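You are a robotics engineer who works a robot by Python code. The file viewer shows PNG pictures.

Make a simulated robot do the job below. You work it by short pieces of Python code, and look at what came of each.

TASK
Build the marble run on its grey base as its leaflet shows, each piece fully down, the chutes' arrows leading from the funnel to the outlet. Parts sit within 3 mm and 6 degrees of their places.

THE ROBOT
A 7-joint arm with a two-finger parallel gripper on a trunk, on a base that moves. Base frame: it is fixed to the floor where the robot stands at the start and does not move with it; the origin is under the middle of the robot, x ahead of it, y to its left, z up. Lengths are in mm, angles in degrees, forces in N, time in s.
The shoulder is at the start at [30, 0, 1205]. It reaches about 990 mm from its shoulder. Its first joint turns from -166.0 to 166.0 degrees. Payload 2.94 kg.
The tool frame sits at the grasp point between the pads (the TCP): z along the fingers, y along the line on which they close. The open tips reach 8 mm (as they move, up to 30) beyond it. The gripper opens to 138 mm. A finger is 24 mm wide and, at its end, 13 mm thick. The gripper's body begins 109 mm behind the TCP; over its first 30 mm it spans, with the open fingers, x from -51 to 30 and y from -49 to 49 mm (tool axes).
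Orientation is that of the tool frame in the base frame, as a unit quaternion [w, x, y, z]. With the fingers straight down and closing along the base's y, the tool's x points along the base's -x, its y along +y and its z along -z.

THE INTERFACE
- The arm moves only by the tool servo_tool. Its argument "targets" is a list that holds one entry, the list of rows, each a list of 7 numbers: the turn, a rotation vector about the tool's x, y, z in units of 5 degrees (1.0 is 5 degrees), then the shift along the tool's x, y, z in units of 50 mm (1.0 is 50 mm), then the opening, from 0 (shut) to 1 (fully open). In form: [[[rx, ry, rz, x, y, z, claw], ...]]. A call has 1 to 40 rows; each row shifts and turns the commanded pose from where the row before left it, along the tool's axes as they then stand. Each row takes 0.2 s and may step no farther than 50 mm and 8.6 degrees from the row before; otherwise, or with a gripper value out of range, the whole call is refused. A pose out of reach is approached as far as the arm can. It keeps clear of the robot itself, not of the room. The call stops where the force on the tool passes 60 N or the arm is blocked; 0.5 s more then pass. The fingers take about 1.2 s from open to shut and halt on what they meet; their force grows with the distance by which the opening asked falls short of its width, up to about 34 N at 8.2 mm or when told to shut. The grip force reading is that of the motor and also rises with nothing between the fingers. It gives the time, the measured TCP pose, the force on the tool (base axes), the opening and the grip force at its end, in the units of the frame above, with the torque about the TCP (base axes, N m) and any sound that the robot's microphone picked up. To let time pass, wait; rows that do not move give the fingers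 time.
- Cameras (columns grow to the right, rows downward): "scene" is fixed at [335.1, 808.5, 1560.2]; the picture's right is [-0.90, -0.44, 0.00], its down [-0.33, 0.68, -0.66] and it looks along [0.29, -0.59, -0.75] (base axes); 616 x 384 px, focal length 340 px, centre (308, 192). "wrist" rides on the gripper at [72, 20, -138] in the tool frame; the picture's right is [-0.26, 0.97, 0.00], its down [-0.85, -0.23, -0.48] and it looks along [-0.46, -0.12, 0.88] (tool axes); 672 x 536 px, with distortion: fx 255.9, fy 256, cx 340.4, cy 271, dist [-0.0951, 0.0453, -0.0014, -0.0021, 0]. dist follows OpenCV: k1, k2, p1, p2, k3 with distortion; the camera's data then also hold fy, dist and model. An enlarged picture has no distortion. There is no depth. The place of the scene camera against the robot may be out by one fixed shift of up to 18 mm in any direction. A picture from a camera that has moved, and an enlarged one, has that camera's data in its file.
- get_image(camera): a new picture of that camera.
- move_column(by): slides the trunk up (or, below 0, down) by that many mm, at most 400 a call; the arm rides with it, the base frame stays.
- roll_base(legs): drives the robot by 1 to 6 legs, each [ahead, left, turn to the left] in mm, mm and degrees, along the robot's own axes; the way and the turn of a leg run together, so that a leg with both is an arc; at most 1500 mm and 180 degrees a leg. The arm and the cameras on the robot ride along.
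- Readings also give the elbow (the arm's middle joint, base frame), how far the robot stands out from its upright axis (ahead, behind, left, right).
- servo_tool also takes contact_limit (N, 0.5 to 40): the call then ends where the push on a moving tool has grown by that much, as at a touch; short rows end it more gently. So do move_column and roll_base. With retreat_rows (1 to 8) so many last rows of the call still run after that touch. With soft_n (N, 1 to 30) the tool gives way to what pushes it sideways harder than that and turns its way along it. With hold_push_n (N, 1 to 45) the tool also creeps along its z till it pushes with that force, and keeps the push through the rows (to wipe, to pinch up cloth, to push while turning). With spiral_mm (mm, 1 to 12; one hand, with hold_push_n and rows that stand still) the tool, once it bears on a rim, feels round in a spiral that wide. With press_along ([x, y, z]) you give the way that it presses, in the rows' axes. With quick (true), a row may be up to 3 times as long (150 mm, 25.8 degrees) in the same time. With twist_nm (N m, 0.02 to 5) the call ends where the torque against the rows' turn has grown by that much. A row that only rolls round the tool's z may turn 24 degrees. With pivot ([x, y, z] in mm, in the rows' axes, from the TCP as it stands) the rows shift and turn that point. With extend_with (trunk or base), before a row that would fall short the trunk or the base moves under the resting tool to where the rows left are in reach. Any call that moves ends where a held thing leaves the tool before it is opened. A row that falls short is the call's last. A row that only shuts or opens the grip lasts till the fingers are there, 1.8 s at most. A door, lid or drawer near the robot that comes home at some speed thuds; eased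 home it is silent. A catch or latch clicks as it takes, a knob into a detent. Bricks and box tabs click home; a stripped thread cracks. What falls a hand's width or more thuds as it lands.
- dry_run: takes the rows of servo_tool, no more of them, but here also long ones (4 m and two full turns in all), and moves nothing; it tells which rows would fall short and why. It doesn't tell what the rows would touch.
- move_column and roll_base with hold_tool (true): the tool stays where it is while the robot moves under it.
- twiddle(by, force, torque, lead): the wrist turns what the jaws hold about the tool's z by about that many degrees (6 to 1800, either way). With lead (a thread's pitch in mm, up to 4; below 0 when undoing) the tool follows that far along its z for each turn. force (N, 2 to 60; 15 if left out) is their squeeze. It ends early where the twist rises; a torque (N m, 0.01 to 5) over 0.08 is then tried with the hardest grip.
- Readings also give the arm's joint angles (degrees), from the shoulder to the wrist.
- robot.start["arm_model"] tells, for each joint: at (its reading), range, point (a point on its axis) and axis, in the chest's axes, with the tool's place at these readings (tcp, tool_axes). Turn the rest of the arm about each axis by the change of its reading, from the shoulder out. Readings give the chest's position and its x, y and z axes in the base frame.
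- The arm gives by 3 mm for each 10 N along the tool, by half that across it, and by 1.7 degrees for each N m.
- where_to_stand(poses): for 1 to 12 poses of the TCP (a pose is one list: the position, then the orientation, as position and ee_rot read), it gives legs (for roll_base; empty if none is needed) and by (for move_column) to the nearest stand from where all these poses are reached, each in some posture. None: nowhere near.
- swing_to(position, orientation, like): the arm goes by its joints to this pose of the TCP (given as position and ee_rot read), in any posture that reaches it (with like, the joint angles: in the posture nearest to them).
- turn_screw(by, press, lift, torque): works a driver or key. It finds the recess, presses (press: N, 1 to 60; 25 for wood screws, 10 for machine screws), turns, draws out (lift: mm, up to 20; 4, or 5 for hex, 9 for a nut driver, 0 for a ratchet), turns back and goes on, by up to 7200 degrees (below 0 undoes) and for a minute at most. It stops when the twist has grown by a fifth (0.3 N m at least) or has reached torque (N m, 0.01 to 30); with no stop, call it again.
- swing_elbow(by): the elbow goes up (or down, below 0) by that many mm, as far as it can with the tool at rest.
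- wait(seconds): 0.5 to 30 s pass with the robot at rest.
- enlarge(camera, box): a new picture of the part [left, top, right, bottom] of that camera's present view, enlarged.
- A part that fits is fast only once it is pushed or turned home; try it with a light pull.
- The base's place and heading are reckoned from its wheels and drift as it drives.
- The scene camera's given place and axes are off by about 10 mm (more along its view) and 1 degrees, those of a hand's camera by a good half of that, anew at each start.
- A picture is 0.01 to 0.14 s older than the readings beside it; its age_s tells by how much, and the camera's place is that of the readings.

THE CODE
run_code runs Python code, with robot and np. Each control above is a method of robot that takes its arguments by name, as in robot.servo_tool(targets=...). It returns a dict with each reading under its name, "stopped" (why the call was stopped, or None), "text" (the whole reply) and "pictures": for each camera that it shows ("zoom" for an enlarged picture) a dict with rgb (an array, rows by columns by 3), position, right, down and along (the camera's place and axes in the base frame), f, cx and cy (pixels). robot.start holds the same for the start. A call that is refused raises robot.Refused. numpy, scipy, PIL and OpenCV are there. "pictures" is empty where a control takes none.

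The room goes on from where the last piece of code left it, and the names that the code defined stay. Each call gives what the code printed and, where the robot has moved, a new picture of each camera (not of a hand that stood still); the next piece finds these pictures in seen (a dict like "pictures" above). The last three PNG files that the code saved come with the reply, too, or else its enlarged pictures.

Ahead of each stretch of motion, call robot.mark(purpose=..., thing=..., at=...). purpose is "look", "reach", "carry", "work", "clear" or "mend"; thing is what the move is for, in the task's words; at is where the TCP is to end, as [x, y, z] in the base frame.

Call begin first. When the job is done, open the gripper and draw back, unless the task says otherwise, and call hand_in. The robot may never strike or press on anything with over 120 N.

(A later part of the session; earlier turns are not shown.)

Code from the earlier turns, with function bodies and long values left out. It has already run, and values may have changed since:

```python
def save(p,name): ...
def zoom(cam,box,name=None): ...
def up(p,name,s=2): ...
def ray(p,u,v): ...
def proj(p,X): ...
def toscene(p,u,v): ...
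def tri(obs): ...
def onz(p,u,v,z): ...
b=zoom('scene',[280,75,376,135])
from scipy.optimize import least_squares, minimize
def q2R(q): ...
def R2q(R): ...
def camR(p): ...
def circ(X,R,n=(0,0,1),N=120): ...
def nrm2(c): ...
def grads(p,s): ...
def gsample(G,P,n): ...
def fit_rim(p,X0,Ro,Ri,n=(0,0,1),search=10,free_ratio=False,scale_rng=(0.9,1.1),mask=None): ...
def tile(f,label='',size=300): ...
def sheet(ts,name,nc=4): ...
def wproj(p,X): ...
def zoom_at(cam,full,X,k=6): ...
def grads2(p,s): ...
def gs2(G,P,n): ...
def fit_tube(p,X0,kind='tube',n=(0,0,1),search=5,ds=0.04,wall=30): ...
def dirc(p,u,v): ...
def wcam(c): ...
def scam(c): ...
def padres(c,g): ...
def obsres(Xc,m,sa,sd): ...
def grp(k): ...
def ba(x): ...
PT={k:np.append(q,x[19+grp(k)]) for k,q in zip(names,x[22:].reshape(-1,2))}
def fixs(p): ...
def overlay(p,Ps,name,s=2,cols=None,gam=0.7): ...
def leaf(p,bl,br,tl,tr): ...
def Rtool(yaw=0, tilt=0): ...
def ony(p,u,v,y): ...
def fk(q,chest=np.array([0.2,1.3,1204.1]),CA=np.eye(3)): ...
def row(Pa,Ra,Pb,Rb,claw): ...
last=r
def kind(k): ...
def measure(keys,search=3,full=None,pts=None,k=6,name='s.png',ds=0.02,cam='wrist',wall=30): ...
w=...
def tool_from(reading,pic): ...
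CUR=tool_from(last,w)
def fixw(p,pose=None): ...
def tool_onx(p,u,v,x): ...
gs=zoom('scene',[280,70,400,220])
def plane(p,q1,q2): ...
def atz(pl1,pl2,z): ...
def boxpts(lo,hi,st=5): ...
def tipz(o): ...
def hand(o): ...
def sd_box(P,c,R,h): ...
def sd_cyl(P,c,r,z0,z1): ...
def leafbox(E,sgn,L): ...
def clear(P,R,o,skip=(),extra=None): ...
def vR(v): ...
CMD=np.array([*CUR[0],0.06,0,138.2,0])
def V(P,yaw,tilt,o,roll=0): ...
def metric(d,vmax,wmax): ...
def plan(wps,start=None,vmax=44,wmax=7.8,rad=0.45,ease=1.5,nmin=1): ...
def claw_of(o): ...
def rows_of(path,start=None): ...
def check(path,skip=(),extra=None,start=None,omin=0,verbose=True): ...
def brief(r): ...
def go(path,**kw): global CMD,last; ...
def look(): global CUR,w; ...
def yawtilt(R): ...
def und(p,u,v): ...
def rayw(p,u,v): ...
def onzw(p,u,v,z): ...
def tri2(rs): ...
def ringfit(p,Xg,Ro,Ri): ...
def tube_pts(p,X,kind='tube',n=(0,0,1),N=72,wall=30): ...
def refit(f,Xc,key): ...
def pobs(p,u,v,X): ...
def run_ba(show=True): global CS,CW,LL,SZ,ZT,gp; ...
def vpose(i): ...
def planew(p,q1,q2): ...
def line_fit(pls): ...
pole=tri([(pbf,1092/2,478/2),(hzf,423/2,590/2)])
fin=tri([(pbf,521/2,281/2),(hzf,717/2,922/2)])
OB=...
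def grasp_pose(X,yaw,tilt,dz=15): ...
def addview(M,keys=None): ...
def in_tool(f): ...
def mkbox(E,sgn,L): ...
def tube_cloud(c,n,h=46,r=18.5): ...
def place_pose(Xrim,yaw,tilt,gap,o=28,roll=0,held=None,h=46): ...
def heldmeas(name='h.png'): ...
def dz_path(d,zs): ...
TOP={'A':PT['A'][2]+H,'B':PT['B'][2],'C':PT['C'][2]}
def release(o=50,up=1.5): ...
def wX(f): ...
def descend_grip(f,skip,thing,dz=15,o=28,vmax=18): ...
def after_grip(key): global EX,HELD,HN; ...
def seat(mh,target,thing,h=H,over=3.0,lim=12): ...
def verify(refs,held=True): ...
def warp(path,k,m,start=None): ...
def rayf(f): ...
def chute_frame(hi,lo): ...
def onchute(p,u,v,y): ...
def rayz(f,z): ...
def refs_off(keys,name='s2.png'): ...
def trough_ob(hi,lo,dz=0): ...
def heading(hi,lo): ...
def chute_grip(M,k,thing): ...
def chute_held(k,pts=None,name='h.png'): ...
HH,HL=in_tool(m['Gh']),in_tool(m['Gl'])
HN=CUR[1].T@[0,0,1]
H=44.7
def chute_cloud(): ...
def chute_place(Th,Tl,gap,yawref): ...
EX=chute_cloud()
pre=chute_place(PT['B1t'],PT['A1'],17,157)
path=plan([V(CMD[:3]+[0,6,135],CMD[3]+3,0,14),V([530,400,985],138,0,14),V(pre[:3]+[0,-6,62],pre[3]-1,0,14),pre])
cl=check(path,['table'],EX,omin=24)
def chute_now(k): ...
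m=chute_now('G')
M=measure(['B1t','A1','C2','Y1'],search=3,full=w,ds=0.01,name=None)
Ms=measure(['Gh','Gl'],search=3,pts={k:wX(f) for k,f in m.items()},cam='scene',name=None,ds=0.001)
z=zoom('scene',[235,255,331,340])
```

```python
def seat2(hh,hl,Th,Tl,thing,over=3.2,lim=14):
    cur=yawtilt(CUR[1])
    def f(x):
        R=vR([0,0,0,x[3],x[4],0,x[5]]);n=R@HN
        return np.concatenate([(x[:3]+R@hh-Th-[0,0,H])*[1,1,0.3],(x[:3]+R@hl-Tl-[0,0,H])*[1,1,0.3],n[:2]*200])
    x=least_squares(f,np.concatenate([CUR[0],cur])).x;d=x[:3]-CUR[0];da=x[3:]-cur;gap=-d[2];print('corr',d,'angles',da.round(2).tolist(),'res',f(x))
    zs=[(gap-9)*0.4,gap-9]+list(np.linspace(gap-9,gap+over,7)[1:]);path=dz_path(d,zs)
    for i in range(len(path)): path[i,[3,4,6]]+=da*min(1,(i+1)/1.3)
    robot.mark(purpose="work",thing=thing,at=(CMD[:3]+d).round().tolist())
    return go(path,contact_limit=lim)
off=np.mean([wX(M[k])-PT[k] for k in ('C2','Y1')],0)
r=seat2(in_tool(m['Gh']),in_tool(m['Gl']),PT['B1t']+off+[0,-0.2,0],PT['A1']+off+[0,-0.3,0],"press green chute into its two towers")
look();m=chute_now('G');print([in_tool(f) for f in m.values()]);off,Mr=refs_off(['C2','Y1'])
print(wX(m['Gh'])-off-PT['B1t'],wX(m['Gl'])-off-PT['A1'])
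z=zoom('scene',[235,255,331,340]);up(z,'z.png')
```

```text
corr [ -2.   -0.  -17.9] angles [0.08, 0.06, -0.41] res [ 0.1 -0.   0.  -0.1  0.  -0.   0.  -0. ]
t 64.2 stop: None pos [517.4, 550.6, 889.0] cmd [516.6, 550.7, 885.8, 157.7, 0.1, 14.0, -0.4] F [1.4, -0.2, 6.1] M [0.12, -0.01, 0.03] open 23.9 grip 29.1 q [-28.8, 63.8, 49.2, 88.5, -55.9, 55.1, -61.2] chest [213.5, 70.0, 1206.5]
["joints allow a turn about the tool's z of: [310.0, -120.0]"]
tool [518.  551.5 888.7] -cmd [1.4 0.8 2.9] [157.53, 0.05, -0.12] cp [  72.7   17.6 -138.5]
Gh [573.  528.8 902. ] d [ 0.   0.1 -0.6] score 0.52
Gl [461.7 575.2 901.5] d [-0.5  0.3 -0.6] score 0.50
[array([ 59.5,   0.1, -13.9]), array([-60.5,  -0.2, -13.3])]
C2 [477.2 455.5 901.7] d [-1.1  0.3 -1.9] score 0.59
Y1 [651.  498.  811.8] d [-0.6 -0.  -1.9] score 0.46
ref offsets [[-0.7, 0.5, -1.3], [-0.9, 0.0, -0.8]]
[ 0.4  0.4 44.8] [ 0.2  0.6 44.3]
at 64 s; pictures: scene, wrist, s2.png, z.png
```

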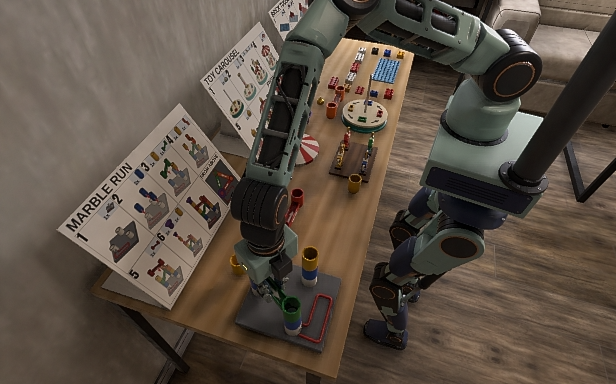

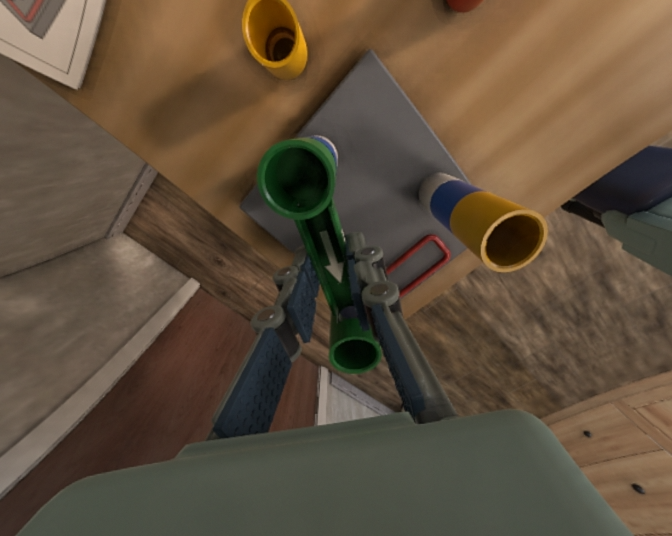

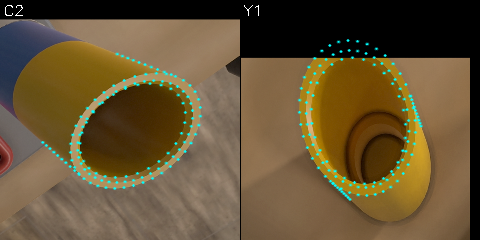

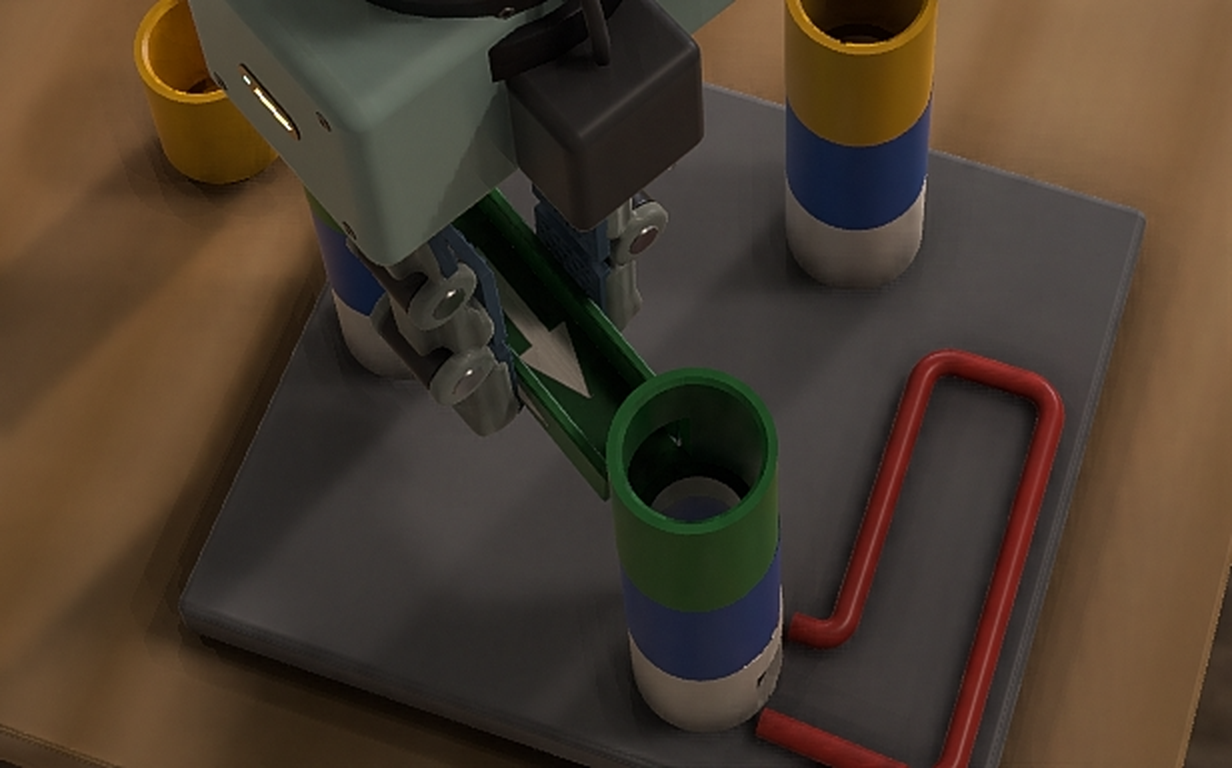

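```python
TOP['A']=PT['A'][2]+2*H;TOP['B']=PT['B'][2]+2*H;TOP['C']=PT['C'][2]+2*H
PT['A2']=PT['A']+[0,0,2*H];PT['B2t']=PT['B']+[0,0,2*H];OB['Gt']=trough_ob(PT['B2t'],PT['A2'])
print([(y,round(clear(*grasp_pose(PT['Y1'],y,0),50,['Y1','table'])[0])) for y in (100,120,135,150,160)])
Pg,Rg=grasp_pose(PT['Y1'],145,0);pre=V(Pg+[0,0,44],145,0,50)
rel=release(42);rel[6]=0;rel[4]=0;rel[[3,4,6]]=CMD[[3,4,6]]
p1=plan([V(rel[:3]+[0,0,92],157.6,0,42),V(pre[:3]+[2,0,120],146,0,50),pre],start=rel,rad=0.4)
path=np.vstack([rel,p1]);check(path[:1],omin=24);cl=check(path[1:],start=rel);print(robot.dry_run(targets=[rows_of(path)])['text'])
assert cl[0]>=6
robot.mark(purpose="clear",thing="green chute",at=(rel[:3]+[0,0,80]).round().tolist())
go(path[:1])
robot.mark(purpose="reach",thing="second yellow tube",at=Pg.round().tolist())
go(path[1:]);look()
M=measure(['Y1'],search=3,full=w,ds=0.02)
for k,f in M.items(): print(k,wX(f)-PT[k],in_tool(f))
```

```text
[(100, 18), (120, 23), (135, 22), (150, 24), (160, 25)]
1 rows; clearance [(-2, 'Gt')]
9 rows; clearance [(7, 'Gt'), (7, 'Gt'), (30, 'B'), (39, 'B'), (42, 'B'), (43, 'B'), (48, 'B'), (27, 'Y1'), (14, 'Y1')]
every row is in reach
t 65.5 stop: None pos [517.5, 550.4, 889.0] cmd [516.6, 550.7, 885.8, 157.7, 0.1, 42.0, -0.4] F [-0.1, -0.2, -1.2] M [0.01, 0.02, 0.03] open 41.5 grip 0.0 q [-28.7, 63.7, 49.2, 88.8, -55.9, 54.9, -61.1] chest [213.8, 70.5, 1206.3]
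['mean force: [0.02, -0.25, -0.06]', "joints allow a turn about the tool's z of: [310.0, -120.0]"]
t 67.8 stop: None pos [653.4, 497.5, 853.0] cmd [651.5, 498.0, 855.7, 145.0, 0.0, 50.0, 0.0] F [-0.1, -1.2, -0.3] M [0.02, -0.01, 0.01] open 49.3 grip 0.1 q [-19.9, 69.9, 45.4, 77.2, -54.2, 55.6, -67.5] chest [212.8, 70.9, 1207.1]
["joints allow a turn about the tool's z of: [300.0, -110.0]"]
tool [653.2 497.3 853.6] -cmd [ 1.7 -0.7 -2.1] [144.82, 0.09, -0.19] cp [  72.1   20.3 -140.4]
Y1 [649.9 498.1 811.9] d [-1.6  0.1 -1.8] score 0.57
Y1 [-1.4 -0.2 -0.9] [-2.7  1.3 40.9]
at 68 s; pictures: scene, wrist, s.png
```

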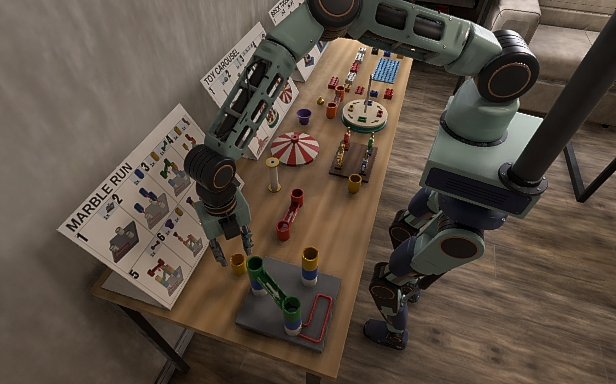

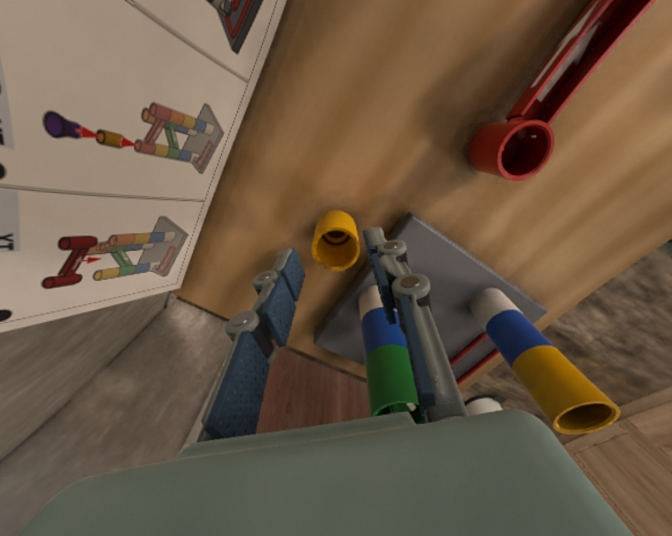

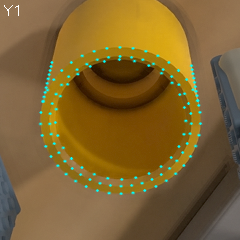

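```python
descend_grip(M['Y1'],['Y1'],"second yellow tube")
after_grip('Y1')
assert last['grip_force']>25 and 35<last['opening']<38
pre=place_pose(PT['A2'],125,0,17,h=H)
path=plan([V(CMD[:3]+[0,0,185],CMD[3]-3,0,28),V(pre[:3]+[14,-5,38],126,0,28),pre],rad=0.4);cl=check(path,['table'],EX,omin=37);print(robot.dry_run(targets=[rows_of(path)])['text'])
assert cl[0]>=8
robot.mark(purpose="carry",thing="yellow tube onto the outlet tower",at=(pre[:3]-[0,0,17]).round().tolist())
go(path);look()
mh=heldmeas();print('held',in_tool(mh))
M=measure(['A2','C2','B2t'],search=3,full=w,ds=0.01,name=None)
sheet([tile(mh,'held')]+[tile(f,k) for k,f in M.items()],'s.png',4)
for k,f in M.items(): print(k,wX(f)-PT[k])
print(wX(mh)-PT['A2'])
```

```text
move [ -3.    0.5 -42.9]
4 rows; clearance [(47, 'B'), (44, 'table'), (28, 'table'), (22, 'table')]
t 69.9 stop: None pos [649.1, 499.2, 812.4] cmd [648.5, 498.5, 812.8, 145.0, 0.0, 28.0, 0.0] F [0.5, -0.2, -0.4] M [0.01, -0.02, 0.01] open 36.8 grip 33.0 q [-21.6, 73.7, 43.0, 75.7, -55.7, 52.5, -66.7] chest [212.8, 71.0, 1207.1]
["joints allow a turn about the tool's z of: [300.0, -110.0]"]
tool [648.7 498.9 812.7] -cmd [ 0.2  0.4 -0.1] [144.83, 0.13, -0.19] cp [  71.9   20.8 -139.8]
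Y1 [649.4 498.5 812.4] d [-2.1  0.5 -1.3] score 0.54
held [ 1.2 -0.  -0.3] [-0.002, 0.003, -1.0]
11 rows; clearance [(27, 'B'), (45, 'B'), (45, 'B'), (44, 'B'), (37, 'B'), (35, 'B'), (43, 'B'), (45, 'B'), (45, 'A'), (22, 'A'), (10, 'A')]
every row is in reach
t 72.5 stop: None pos [464.4, 576.3, 963.9] cmd [462.2, 575.0, 964.9, 125.0, 0.0, 28.0, 0.0] F [-0.1, -0.2, -1.0] M [0.0, 0.02, -0.02] open 36.8 grip 33.8 q [-34.8, 53.7, 48.5, 90.1, -45.5, 57.4, -27.9] chest [214.4, 71.7, 1208.7]
["joints allow a turn about the tool's z of: [270.0, -150.0]"]
tool [463.5 576.2 964.2] -cmd [ 1.4  1.3 -0.7] [125.27, 0.33, 0.04] cp [  71.3   21.3 -139.7]
held [464.1 575.6 963.9] d [-0.1  0.3 -0.7] score 0.56
held [ 1.2  0.  -0.4]
A2 [461.8 576.  901.4] d [-1.   2.  -2.1] score 0.35
C2 [477.5 456.6 902.2] d [-0.9  1.4 -1.3] score 0.52
B2t [573.2 530.  901.8] d [-0.2  2.  -1.7] score 0.48
A2 [-0.9  1.7 -1.1]
C2 [-0.8  1.6 -0.3]
B2t [-0.6  1.8 -0.8]
[ 1.4  1.2 61. ]
at 73 s; pictures: scene, wrist, h.png, s.png
```

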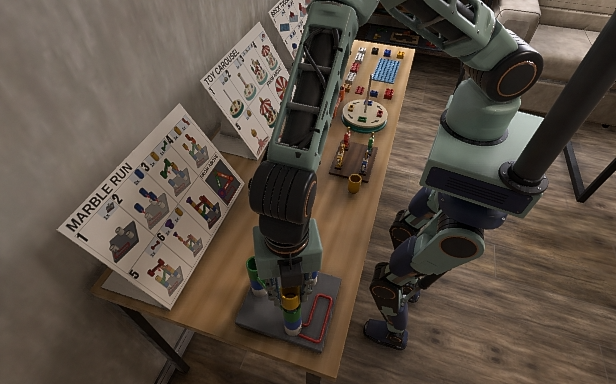

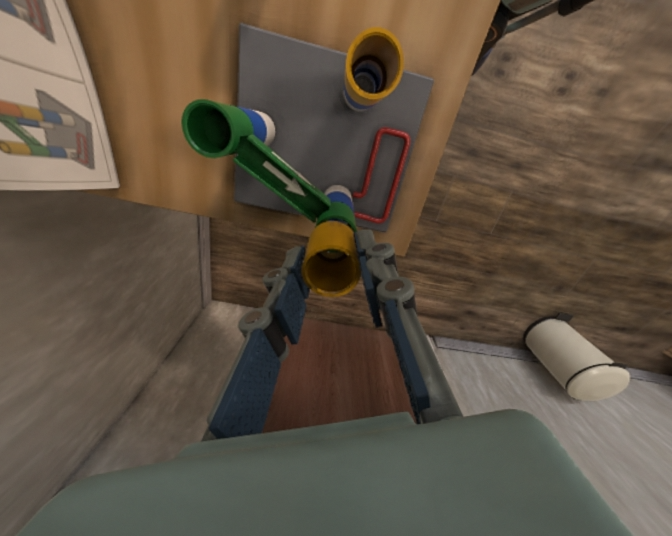

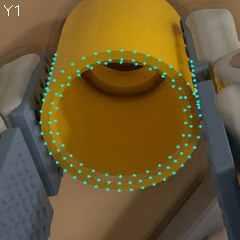

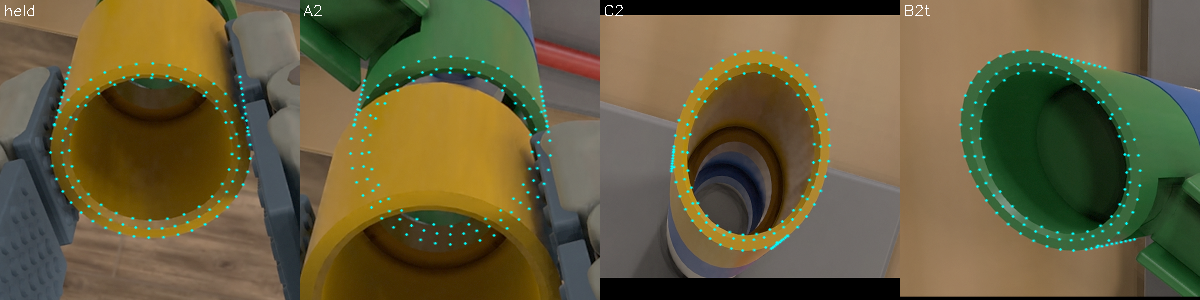

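```python
off=np.mean([wX(M[k])-PT[k] for k in M],0)
r=seat(mh,PT['A2']+off,"press yellow tube into the outlet tower")
X=verify(['C2','B2t']);print(X-PT['A2'])
TOP['A']+=H;PT['A3']=PT['A2']+[0,0,H]
yo=heading(PT['Oh'],PT['Ol']);co=(PT['Oh']+PT['Ol'])/2;Pg=co-[0,0,13.5];print(yo,Pg)
for o in (36,40,44):
    Q=hand(o)@Rtool(yo,0).T+Pg;print(o,{k:round(float(f(Q).min()),1) for k,f in OB.items() if f(Q).min()<40})
```

```text
corr [-2.2  0.2] gap 16.7 axis [-0.0013, -0.0051, 1.0]
t 74.2 stop: None pos [461.2, 573.9, 947.2] cmd [459.9, 575.2, 945.2, 125.0, 0.0, 28.0, 0.0] F [1.0, 1.2, 6.2] M [-0.11, 0.04, 0.01] open 36.8 grip 33.2 q [-35.7, 55.0, 47.3, 90.5, -46.6, 55.7, -27.0] chest [214.3, 71.2, 1208.9]
["joints allow a turn about the tool's z of: [270.0, -160.0]"]
tool [460.8 574.2 947.1] -cmd [ 0.9 -0.9  1.9] [125.26, 0.22, 0.13] cp [  71.2   20.  -138.9]
held [461.4 573.7 946.7] d [-0.1  0.5 -0.8] score 0.56
C2 [477.3 455.  901.7] d [-1.  -0.2 -1.9] score 0.51
B2t [572.6 528.  901.9] d [-0.9  0.  -1.6] score 0.47
held in tool [ 1.1 -0.1 -0.3] was [ 1.2 -0.  -0.3] off [-1.2 -0.  -0.9] => top at [462.7 573.4 948.2]
[-0.1 -0.6 44.7]
96.21738919426403 [ 698.1 -255.   800.1]
36 {'carousel': 14.5, 'finial': 10.2, 'table': 9.5, 'Ol': 30.8, 'Oh': 30.8, 'Ot': 5.5}
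40 {'carousel': 12.7, 'finial': 8.4, 'table': 9.5, 'Ol': 31.6, 'Oh': 31.6, 'Ot': 7.5}
44 {'carousel': 10.9, 'finial': 6.8, 'table': 9.6, 'Ol': 32.4, 'Oh': 32.4, 'Ot': 9.5}
at 74 s; pictures: scene, wrist, s.png
```

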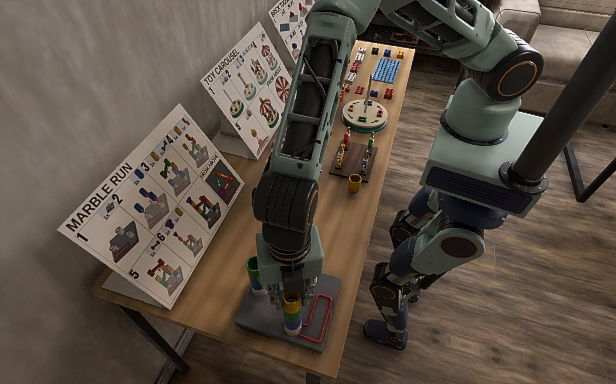

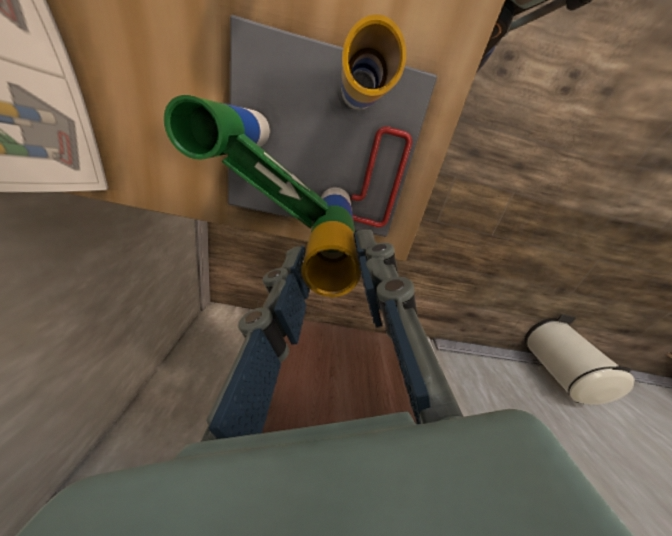

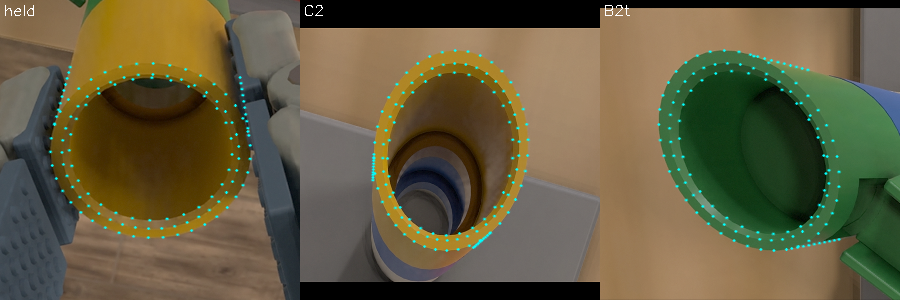

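```python
pre=V(Pg+[0,0,50],yo,0,37)
rel=release(50)
p1=plan([V(rel[:3]+[0,0,70],125,0,50),V([690,-200,975],97,0,38),V(pre[:3]+[0,6,45],yo,0,37),pre],start=rel,vmax=48)
path=np.vstack([rel,p1]);cl=check(path[1:],start=rel);print(robot.dry_run(targets=[rows_of(path)])['text'])
assert cl[0]>=3
robot.mark(purpose="clear",thing="yellow tube on the outlet tower",at=(rel[:3]+[0,0,60]).round().tolist())
go(path[:1])
robot.mark(purpose="reach",thing="orange chute",at=Pg.round().tolist())
go(path[1:]);look()
M=measure(['Oh','Ol','F'],search=4,full=w,ds=0.02)
for k,f in M.items(): print(k,wX(f)-PT[k],in_tool(f))
z=zoom('wrist',[150,100,520,400]);zf_=fixw(z)
overlay(zf_,[circ([*fin[0][:2],778],15,N=40),circ([*pole[0][:2],785],82,N=200)],'o1.png')
```

```text
23 rows; clearance [(5, 'A'), (3, 'A'), (25, 'A'), (50, 'A'), (75, 'C'), (77, 'C'), (96, 'C'), (128, 'C'), (142, 'spool'), (126, 'spool'), (119, 'horses'), (104, 'horses'), (102, 'horses'), (99, 'horses'), (98, 'horses'), (97, 'horses'), (97, 'horses'), (82, 'pole'), (76, 'pole'), (76, 'pole'), (65, 'Ol'), (36, 'carousel'), (24, 'Ot')]
every row is in reach
t 75.2 stop: None pos [461.2, 573.8, 947.2] cmd [459.9, 575.2, 945.2, 125.0, 0.0, 50.0, 0.0] F [0.0, -0.5, 0.4] M [-0.03, 0.03, -0.01] open 49.5 grip 0.0 q [-35.6, 54.9, 47.3, 90.6, -46.5, 55.7, -27.1] chest [214.5, 71.7, 1208.7]
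['mean force: [0.24, 0.06, -0.16]', "joints allow a turn about the tool's z of: [270.0, -160.0]"]
t 80.3 stop: None pos [696.7, -255.2, 847.4] cmd [698.1, -255.0, 850.1, 96.2, 0.0, 37.0, 0.0] F [-1.0, 0.1, -0.2] M [-0.02, -0.01, 0.02] open 37.4 grip 0.1 q [59.1, 63.4, 35.7, 85.7, -46.1, 46.5, -102.0] chest [214.5, 71.8, 1208.8]
["joints allow a turn about the tool's z of: [340.0, -80.0]"]
tool [ 697.2 -255.4  847.6] -cmd [-1.  -0.4 -2.6] [96.4, 0.2, -0.11] cp [  72.6   18.9 -139.5]
Oh [ 704.1 -315.7  811.6] d [-0.5 -1.2 -2. ] score 0.55
Ol [ 691.1 -196.   811.3] d [-0.5 -0.6 -2.4] score 0.47
F [ 764.8 -120.   804.3] d [-1.3 -2.2 -0.2] score 0.36
Oh [-0.6 -1.2 -1.2] [60.9 -0.2 34.9]
Ol [-0.6 -1.3 -1.5] [-58.8  -0.6  35.7]
F [-1.7 -3.2  0.7] [-125.9  -81.8   42.7]
at 80 s; pictures: scene, wrist, s.png, o1.png
```

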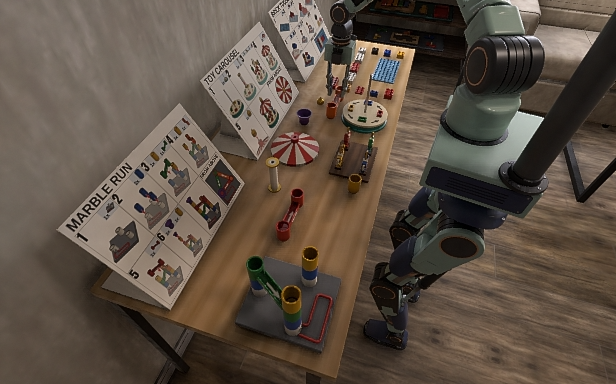

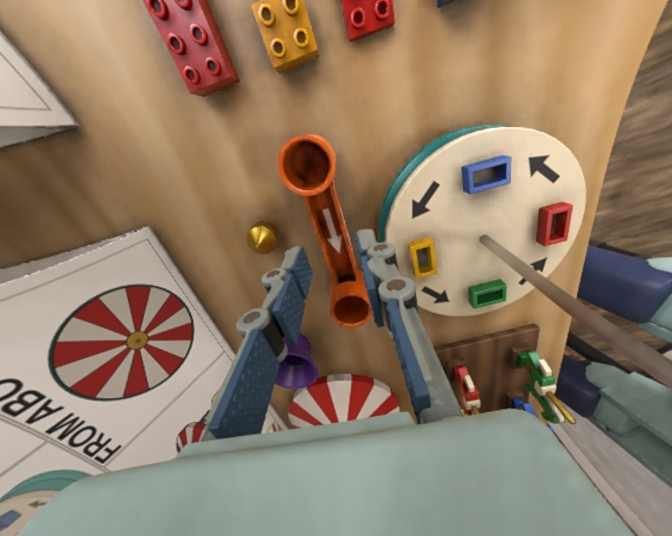

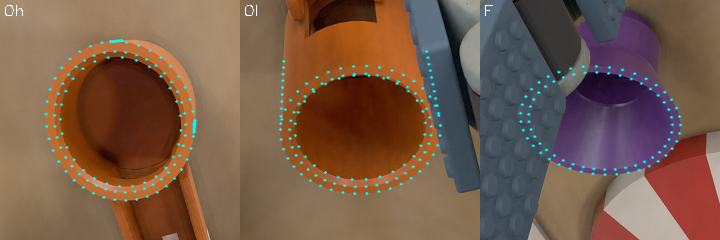

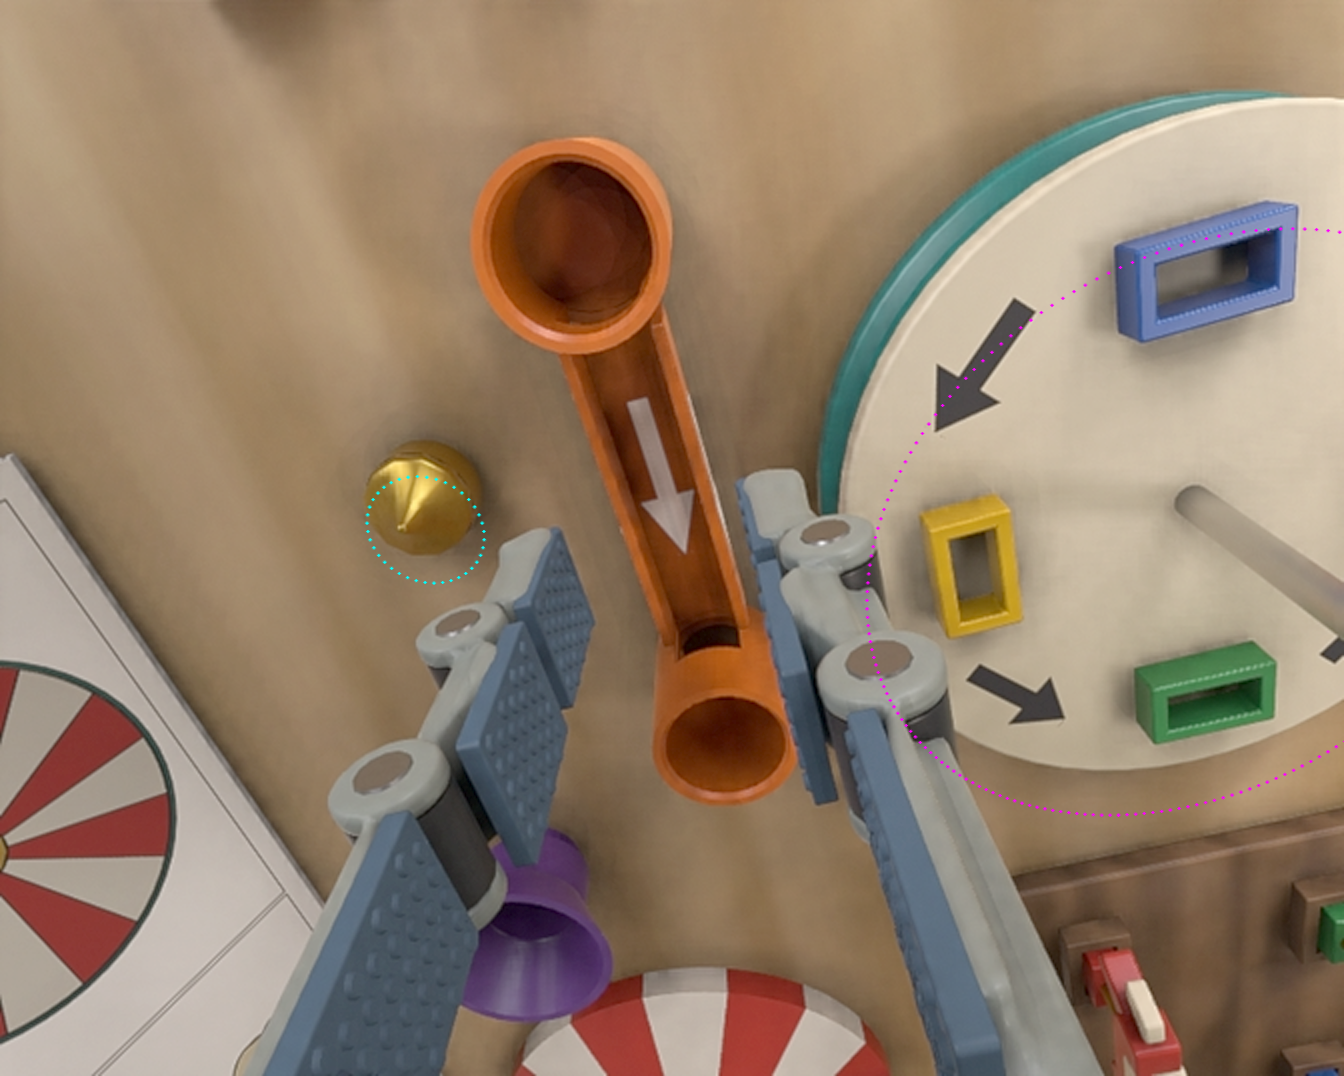

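```python
pbf=fixs(b)
pole=tri([(pbf,1092/2,474/2),(zf_,1191/2,503/2)]);fin=tri([(pbf,521/2,281/2),(zf_,402/2,526/2)]);print(pole,fin)
zc_=pole[0][2]
print('disc r',[np.linalg.norm((onz(zf_,u/2,v/2,zc_)-pole[0])[:2]) for u,v in [(841,490),(900,330),(1100,770),(1300,99)]],'base r',[np.linalg.norm((onz(zf_,u/2,v/2,768)-pole[0])[:2]) for u,v in [(819,470),(900,265),(1200,92)]])
d=ray(fixs(gs),777/2,25/2);o=fixs(gs)['position'];t=((pole[0]-o)[:2]@d[:2])/(d[:2]@d[:2]);print('poletop',o+t*d)
print('fin r',np.linalg.norm((onz(zf_,482/2,495/2,772)-fin[0])[:2]))
OB['carousel']=lambda P:sd_cyl(P,pole[0],84,700,zc_+2);OB['finial']=lambda P:sd_cyl(P,fin[0],14,700,fin[0][2])
Pg=(wX(M['Oh'])+wX(M['Ol']))/2-[0,0,13.5]
Q=hand(37)@Rtool(yo,0).T+Pg;print({k:round(float(f(Q).min()),1) for k,f in OB.items() if f(Q).min()<70})
```

```text
(array([ 573. , -237.1,  793.6]), array([0.3, 0.3])) (array([ 762.1, -258.9,  789.3]), array([0.6, 0.6]))
disc r [np.float64(83.78341514300482), np.float64(84.16052266429693), np.float64(80.77493308419302), np.float64(82.57545509083565)] base r [np.float64(85.02299109777869), np.float64(85.51193660335792), np.float64(84.96960584404214)]
poletop [ 573.1 -237.1  943.8]
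fin r 16.926336818957367
{'pole': 66.7, 'carousel': 2.5, 'finial': 14.2, 'table': 8.1, 'Ol': 31.8, 'Oh': 29.6, 'Ot': 5.3}
at 80 s; pictures: none, as the robot has not moved
```

```python
a_,b_=wX(M['Oh']),wX(M['Ol']);e=(b_-a_)/np.linalg.norm(b_-a_);Pg=(a_+b_)/2-[0,0,12]-5*e
g=CMD.copy();g[:3]+=Pg-CUR[0];g[3]+=heading(a_,b_)-yawtilt(CUR[1])[0];g[5]=33;print(g-CMD)
Q=hand(33)@Rtool(yo,0).T+Pg;print({k:round(float(f(Q).min()),1) for k,f in OB.items() if f(Q).min()<40})
path=plan([g],vmax=14);path[:,5]=33;gc=g.copy();gc[5]=14
robot.mark(purpose="reach",thing="orange chute",at=Pg.round().tolist())
go(np.vstack([path,gc]));look()
m=chute_held('O')
HH,HL=in_tool(m['Oh']),in_tool(m['Ol']);HN=CUR[1].T@[0,0,1];print(np.linalg.norm(HH-HL),HN.round(4).tolist(),(HH-HL)@HN)
for k in ('Oh','Ol','Ot'):OB.pop(k)
OB['pole']=lambda P:sd_cyl(P,pole[0],6,700,950)
EX=chute_cloud();pre=chute_place(PT['C2'],PT['B2t'],17,37);print(pre)
path=plan([V(CMD[:3]+[2,0,130],CMD[3],0,14),V([660,0,975],80,0,14),V([560,400,1000],44,0,14),V(pre[:3]+[2,-8,50],pre[3]+0.5,0,14),pre],vmax=46);cl=check(path,['table'],EX,omin=24);print(robot.dry_run(targets=[rows_of(path)])['text'])
```

```text
[  0.9  -5.9 -47.3  -0.2   0.   -4.    0. ]
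{'carousel': 5.8, 'finial': 16.7, 'table': 9.7, 'Ol': 35.9, 'Oh': 24.2, 'Ot': 3.3}
t 82.3 stop: None pos [696.8, -262.6, 801.0] cmd [699.1, -260.9, 802.9, 96.0, 0.0, 14.0, 0.0] F [-0.7, -0.2, 0.8] M [-0.01, -0.01, 0.0] open 24.4 grip 29.3 q [58.2, 69.2, 34.1, 82.3, -48.8, 44.2, -101.1] chest [214.5, 71.8, 1208.2]
["joints allow a turn about the tool's z of: [340.0, -80.0]"]
tool [ 697.  -261.9  800.7] -cmd [-2.1 -1.  -2.2] [95.95, 0.16, -0.29] cp [  70.8   19.2 -138.5]
Oh [ 702.9 -316.3  812. ] d [-1.7 -1.8 -1.7] score 0.56
Ol [ 690.3 -196.4  811.5] d [-1.4 -0.9 -2.1] score 0.49
[array([ 54.8,  -0. , -12. ]), array([-65.2,   0.1, -11.3])]
120.01164125171859 [-0.0028, 0.0051, -1.0] 0.4427446730767871
[521.8 488.4 953.6  37.4   0.   14.    0. ]
22 rows; clearance [(15, 'carousel'), (17, 'carousel'), (46, 'carousel'), (81, 'F'), (83, 'pole'), (90, 'pole'), (91, 'horses'), (87, 'horses'), (85, 'horses'), (86, 'horses'), (84, 'spool'), (76, 'spool'), (75, 'spool'), (82, 'spool'), (99, 'spool'), (121, 'spool'), (122, 'C'), (90, 'B'), (65, 'B'), (55, 'B'), (24, 'B'), (9, 'B')]
every row is in reach
at 82 s; pictures: scene, wrist, h.png
```

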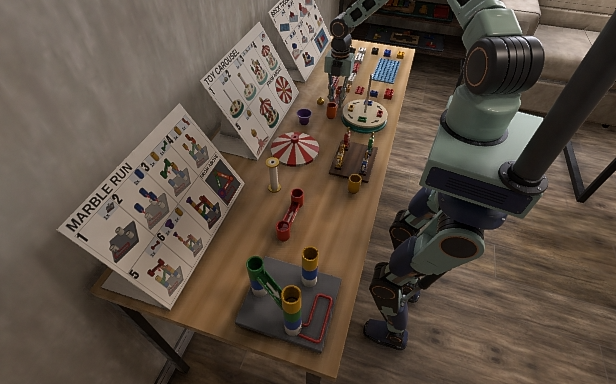

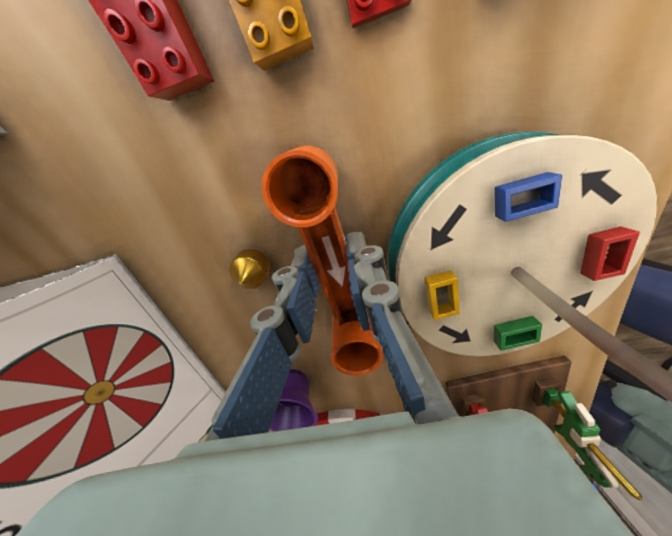

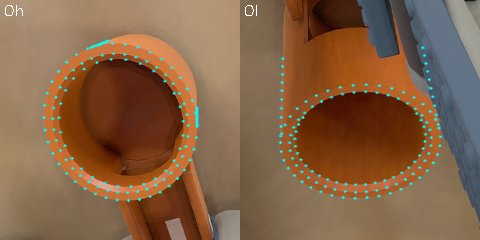

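```python
HN=np.array([-0.003,0.001,-1.0])
robot.mark(purpose="carry",thing="orange chute onto the third and far towers",at=(pre[:3]-[0,0,17]).round().tolist())
go(path);look()
m=chute_now('O');print([in_tool(f) for f in m.values()])
M=measure(['C2','A3','Rh','B2t'],search=3,full=w,ds=0.01,name=None)
for k,f in M.items(): print(k,wX(f)-PT[k])
Ms=measure(['Oh','Ol','A3'],search=3,pts={**{k:wX(f) for k,f in m.items()},'A3':PT['A3']},cam='scene',name=None,ds=0.001)
sheet([tile(f,k) for k,f in m.items()]+[tile(f,k) for k,f in M.items()]+[tile(f,'s'+k) for k,f in Ms.items()],'s.png',5)
print(wX(m['Oh'])-PT['C2'],wX(m['Ol'])-PT['B2t'])
z=zoom('scene',[230,225,336,310]);up(z,'z.png')
```

```text
t 87.1 stop: None pos [521.5, 488.2, 953.0] cmd [521.8, 488.4, 953.6, 37.4, 0.0, 14.0, 0.0] F [0.6, -1.1, -0.5] M [0.02, 0.0, 0.0] open 24.4 grip 29.4 q [-32.1, 42.8, 32.2, 101.7, -30.8, 44.4, 42.9] chest [214.7, 71.8, 1209.0]
["joints allow a turn about the tool's z of: [200.0, -240.0]"]
tool [521.5 488.4 953.2] -cmd [-0.3  0.  -0.4] [37.17, 0.16, -0.25] cp [  71.8   20.2 -139.6]
Oh [478.  455.3 964.5] d [ 0.2 -0.  -0.7] score 0.58
Ol [574.1 528.2 964. ] d [ 0.7  0.3 -0.7] score 0.52
[array([ 54.7,  -0. , -12. ]), array([-65.3,   0.1, -11.2])]
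C2 [477.2 455.  901.6] d [-1.1 -0.2 -2. ] score 0.32
A3 [461.2 573.8 947.6] d [-1.6 -0.2 -0.7] score 0.53
Rh [598.1 361.2 812.4] d [-1.  -0.5 -1.3] score 0.55
B2t [585.6 530.5 890.9] d [ 12.1   2.4 -12.7] score 0.24
C2 [-1.3 -0.2 -1.1]
A3 [-1.7 -0.7  0. ]
Rh [-1.7  0.   0.1]
B2t [ 11.4   2.1 -11.7]
Oh [480.4 453.4 962.1] d [ 2.6 -1.9 -3. ] score 0.66
Ol [576.8 526.  961.2] d [ 3.4 -1.9 -3.4] score 0.65
A3 [463.3 573.2 946.9] d [ 0.5 -0.8 -1.3] score 0.68
[-0.4  0.1 61.5] [ 0.  -0.1 61. ]
at 87 s; pictures: scene, wrist, s.png, z.png
```

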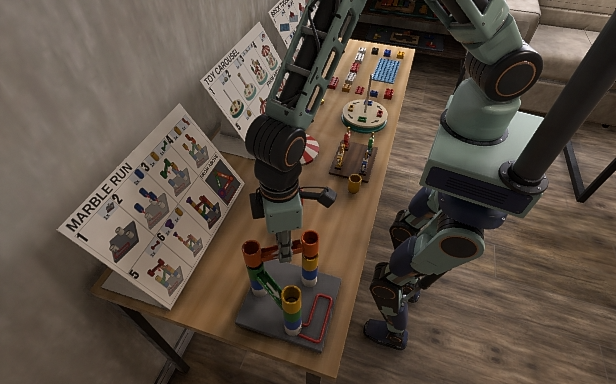

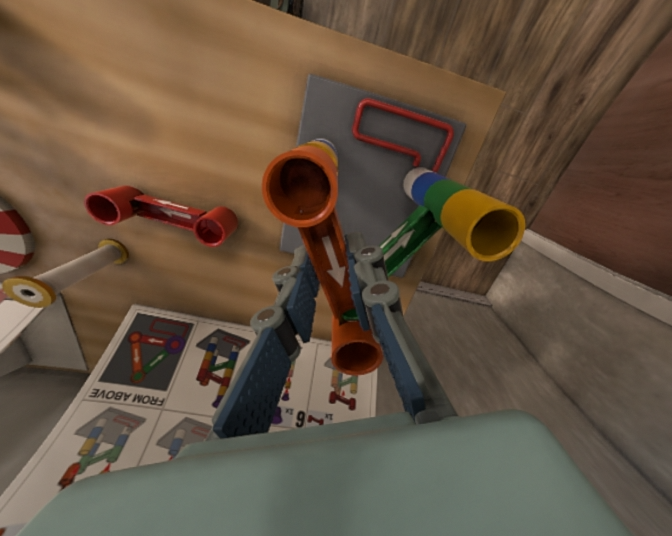

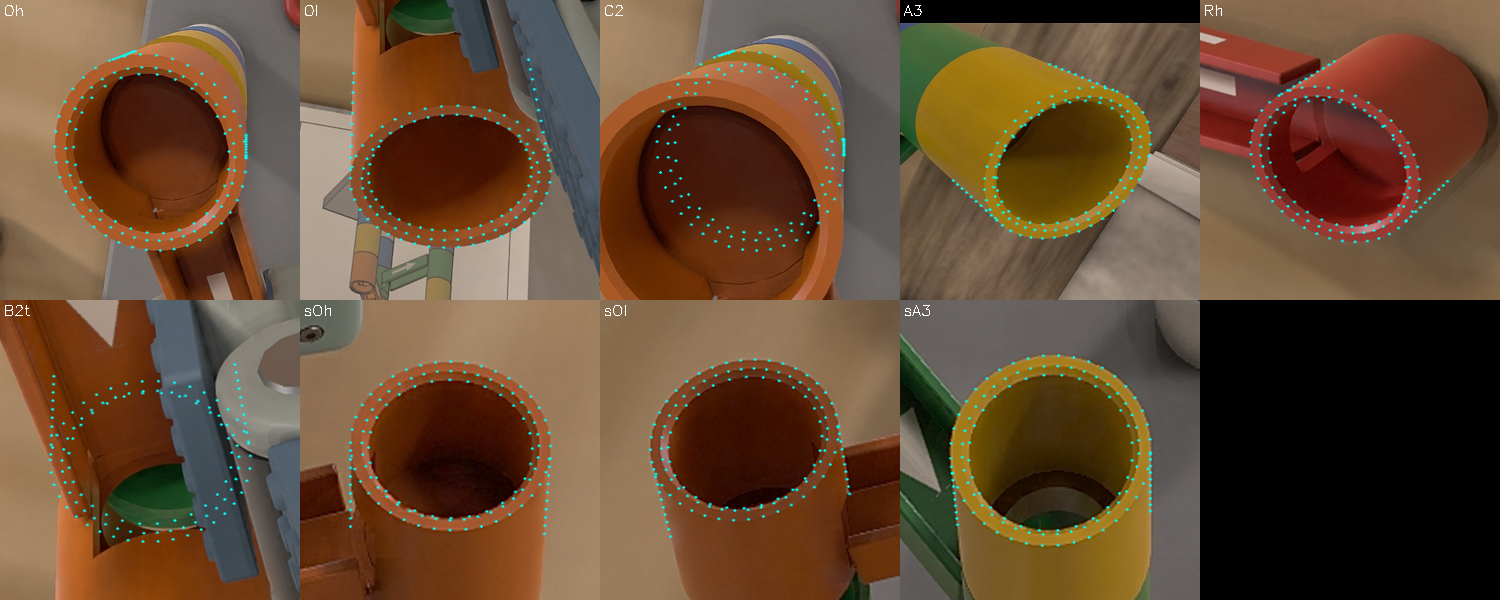

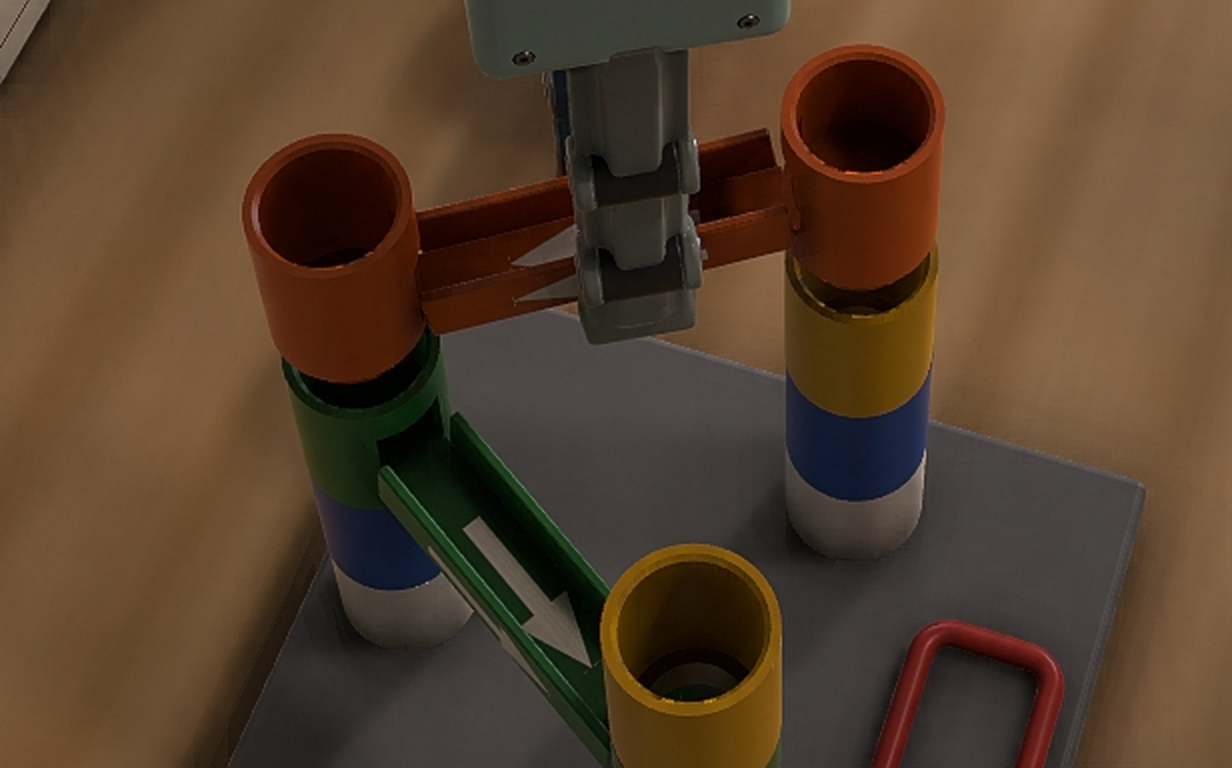

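```python
print([rayz(Ms['Oh'],965)-PT['C2'],rayz(Ms['Ol'],964.7)-PT['B2t'],rayz(Ms['A3'],948.3)-PT['A3']])
off=np.mean([wX(M[k])-PT[k] for k in ('C2','A3','Rh')],0)
r=seat2(in_tool(m['Oh']),in_tool(m['Ol']),PT['C2']+off,PT['B2t']+off+[0,0.1,0],"press orange chute into its two towers")
look();m=chute_now('O');print([in_tool(f) for f in m.values()]);off,Mr=refs_off(['A3','Rh'])
print(wX(m['Oh'])-off-PT['C2'],wX(m['Ol'])-off-PT['B2t'])
z=zoom('scene',[230,225,336,310]);up(z,'z.png')
```

```text
[array([ 1.4, -0. , 61.4]), array([ 1.9, -0.4, 61.1]), array([ 0.2, -0.3,  0. ])]
corr [ -1.3  -0.3 -16.9] angles [0.26, 0.02, 0.19] res [-0.1 -0.1  0.1  0.1  0.1 -0.1 -0.  -0. ]
t 88.9 stop: None pos [520.2, 489.5, 934.9] cmd [520.4, 488.1, 933.5, 37.6, 0.0, 14.0, 0.2] F [-1.2, 0.2, 7.3] M [0.12, 0.16, -0.01] open 24.4 grip 28.8 q [-33.3, 44.4, 30.8, 101.9, -32.1, 42.5, 43.5] chest [214.1, 71.3, 1209.2]
["joints allow a turn about the tool's z of: [200.0, -240.0]"]
tool [520.7 489.  936.1] -cmd [0.3 0.8 2.5] [37.6, 0.35, 0.02] cp [  71.9   18.2 -141.6]
Oh [477.5 455.5 947.2] d [ 0.2 -0.  -0.6] score 0.58
Ol [572.7 529.  947.3] d [ 0.4  0.2 -0.4] score 0.53
[array([ 54.8,  -0. , -12.1]), array([-65. ,   0.1, -11.5])]
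A3 [461.7 575.  947.2] d [-1.2  1.1 -1. ] score 0.53
Rh [598.3 362.3 811.9] d [-0.7  0.6 -1.7] score 0.55
ref offsets [[-1.2, 0.5, -0.4], [-1.5, 1.1, -0.4]]
[ 0.4 -0.5 44.6] [-0.  -0.1 44.8]
at 89 s; pictures: scene, wrist, s2.png, z.png
```

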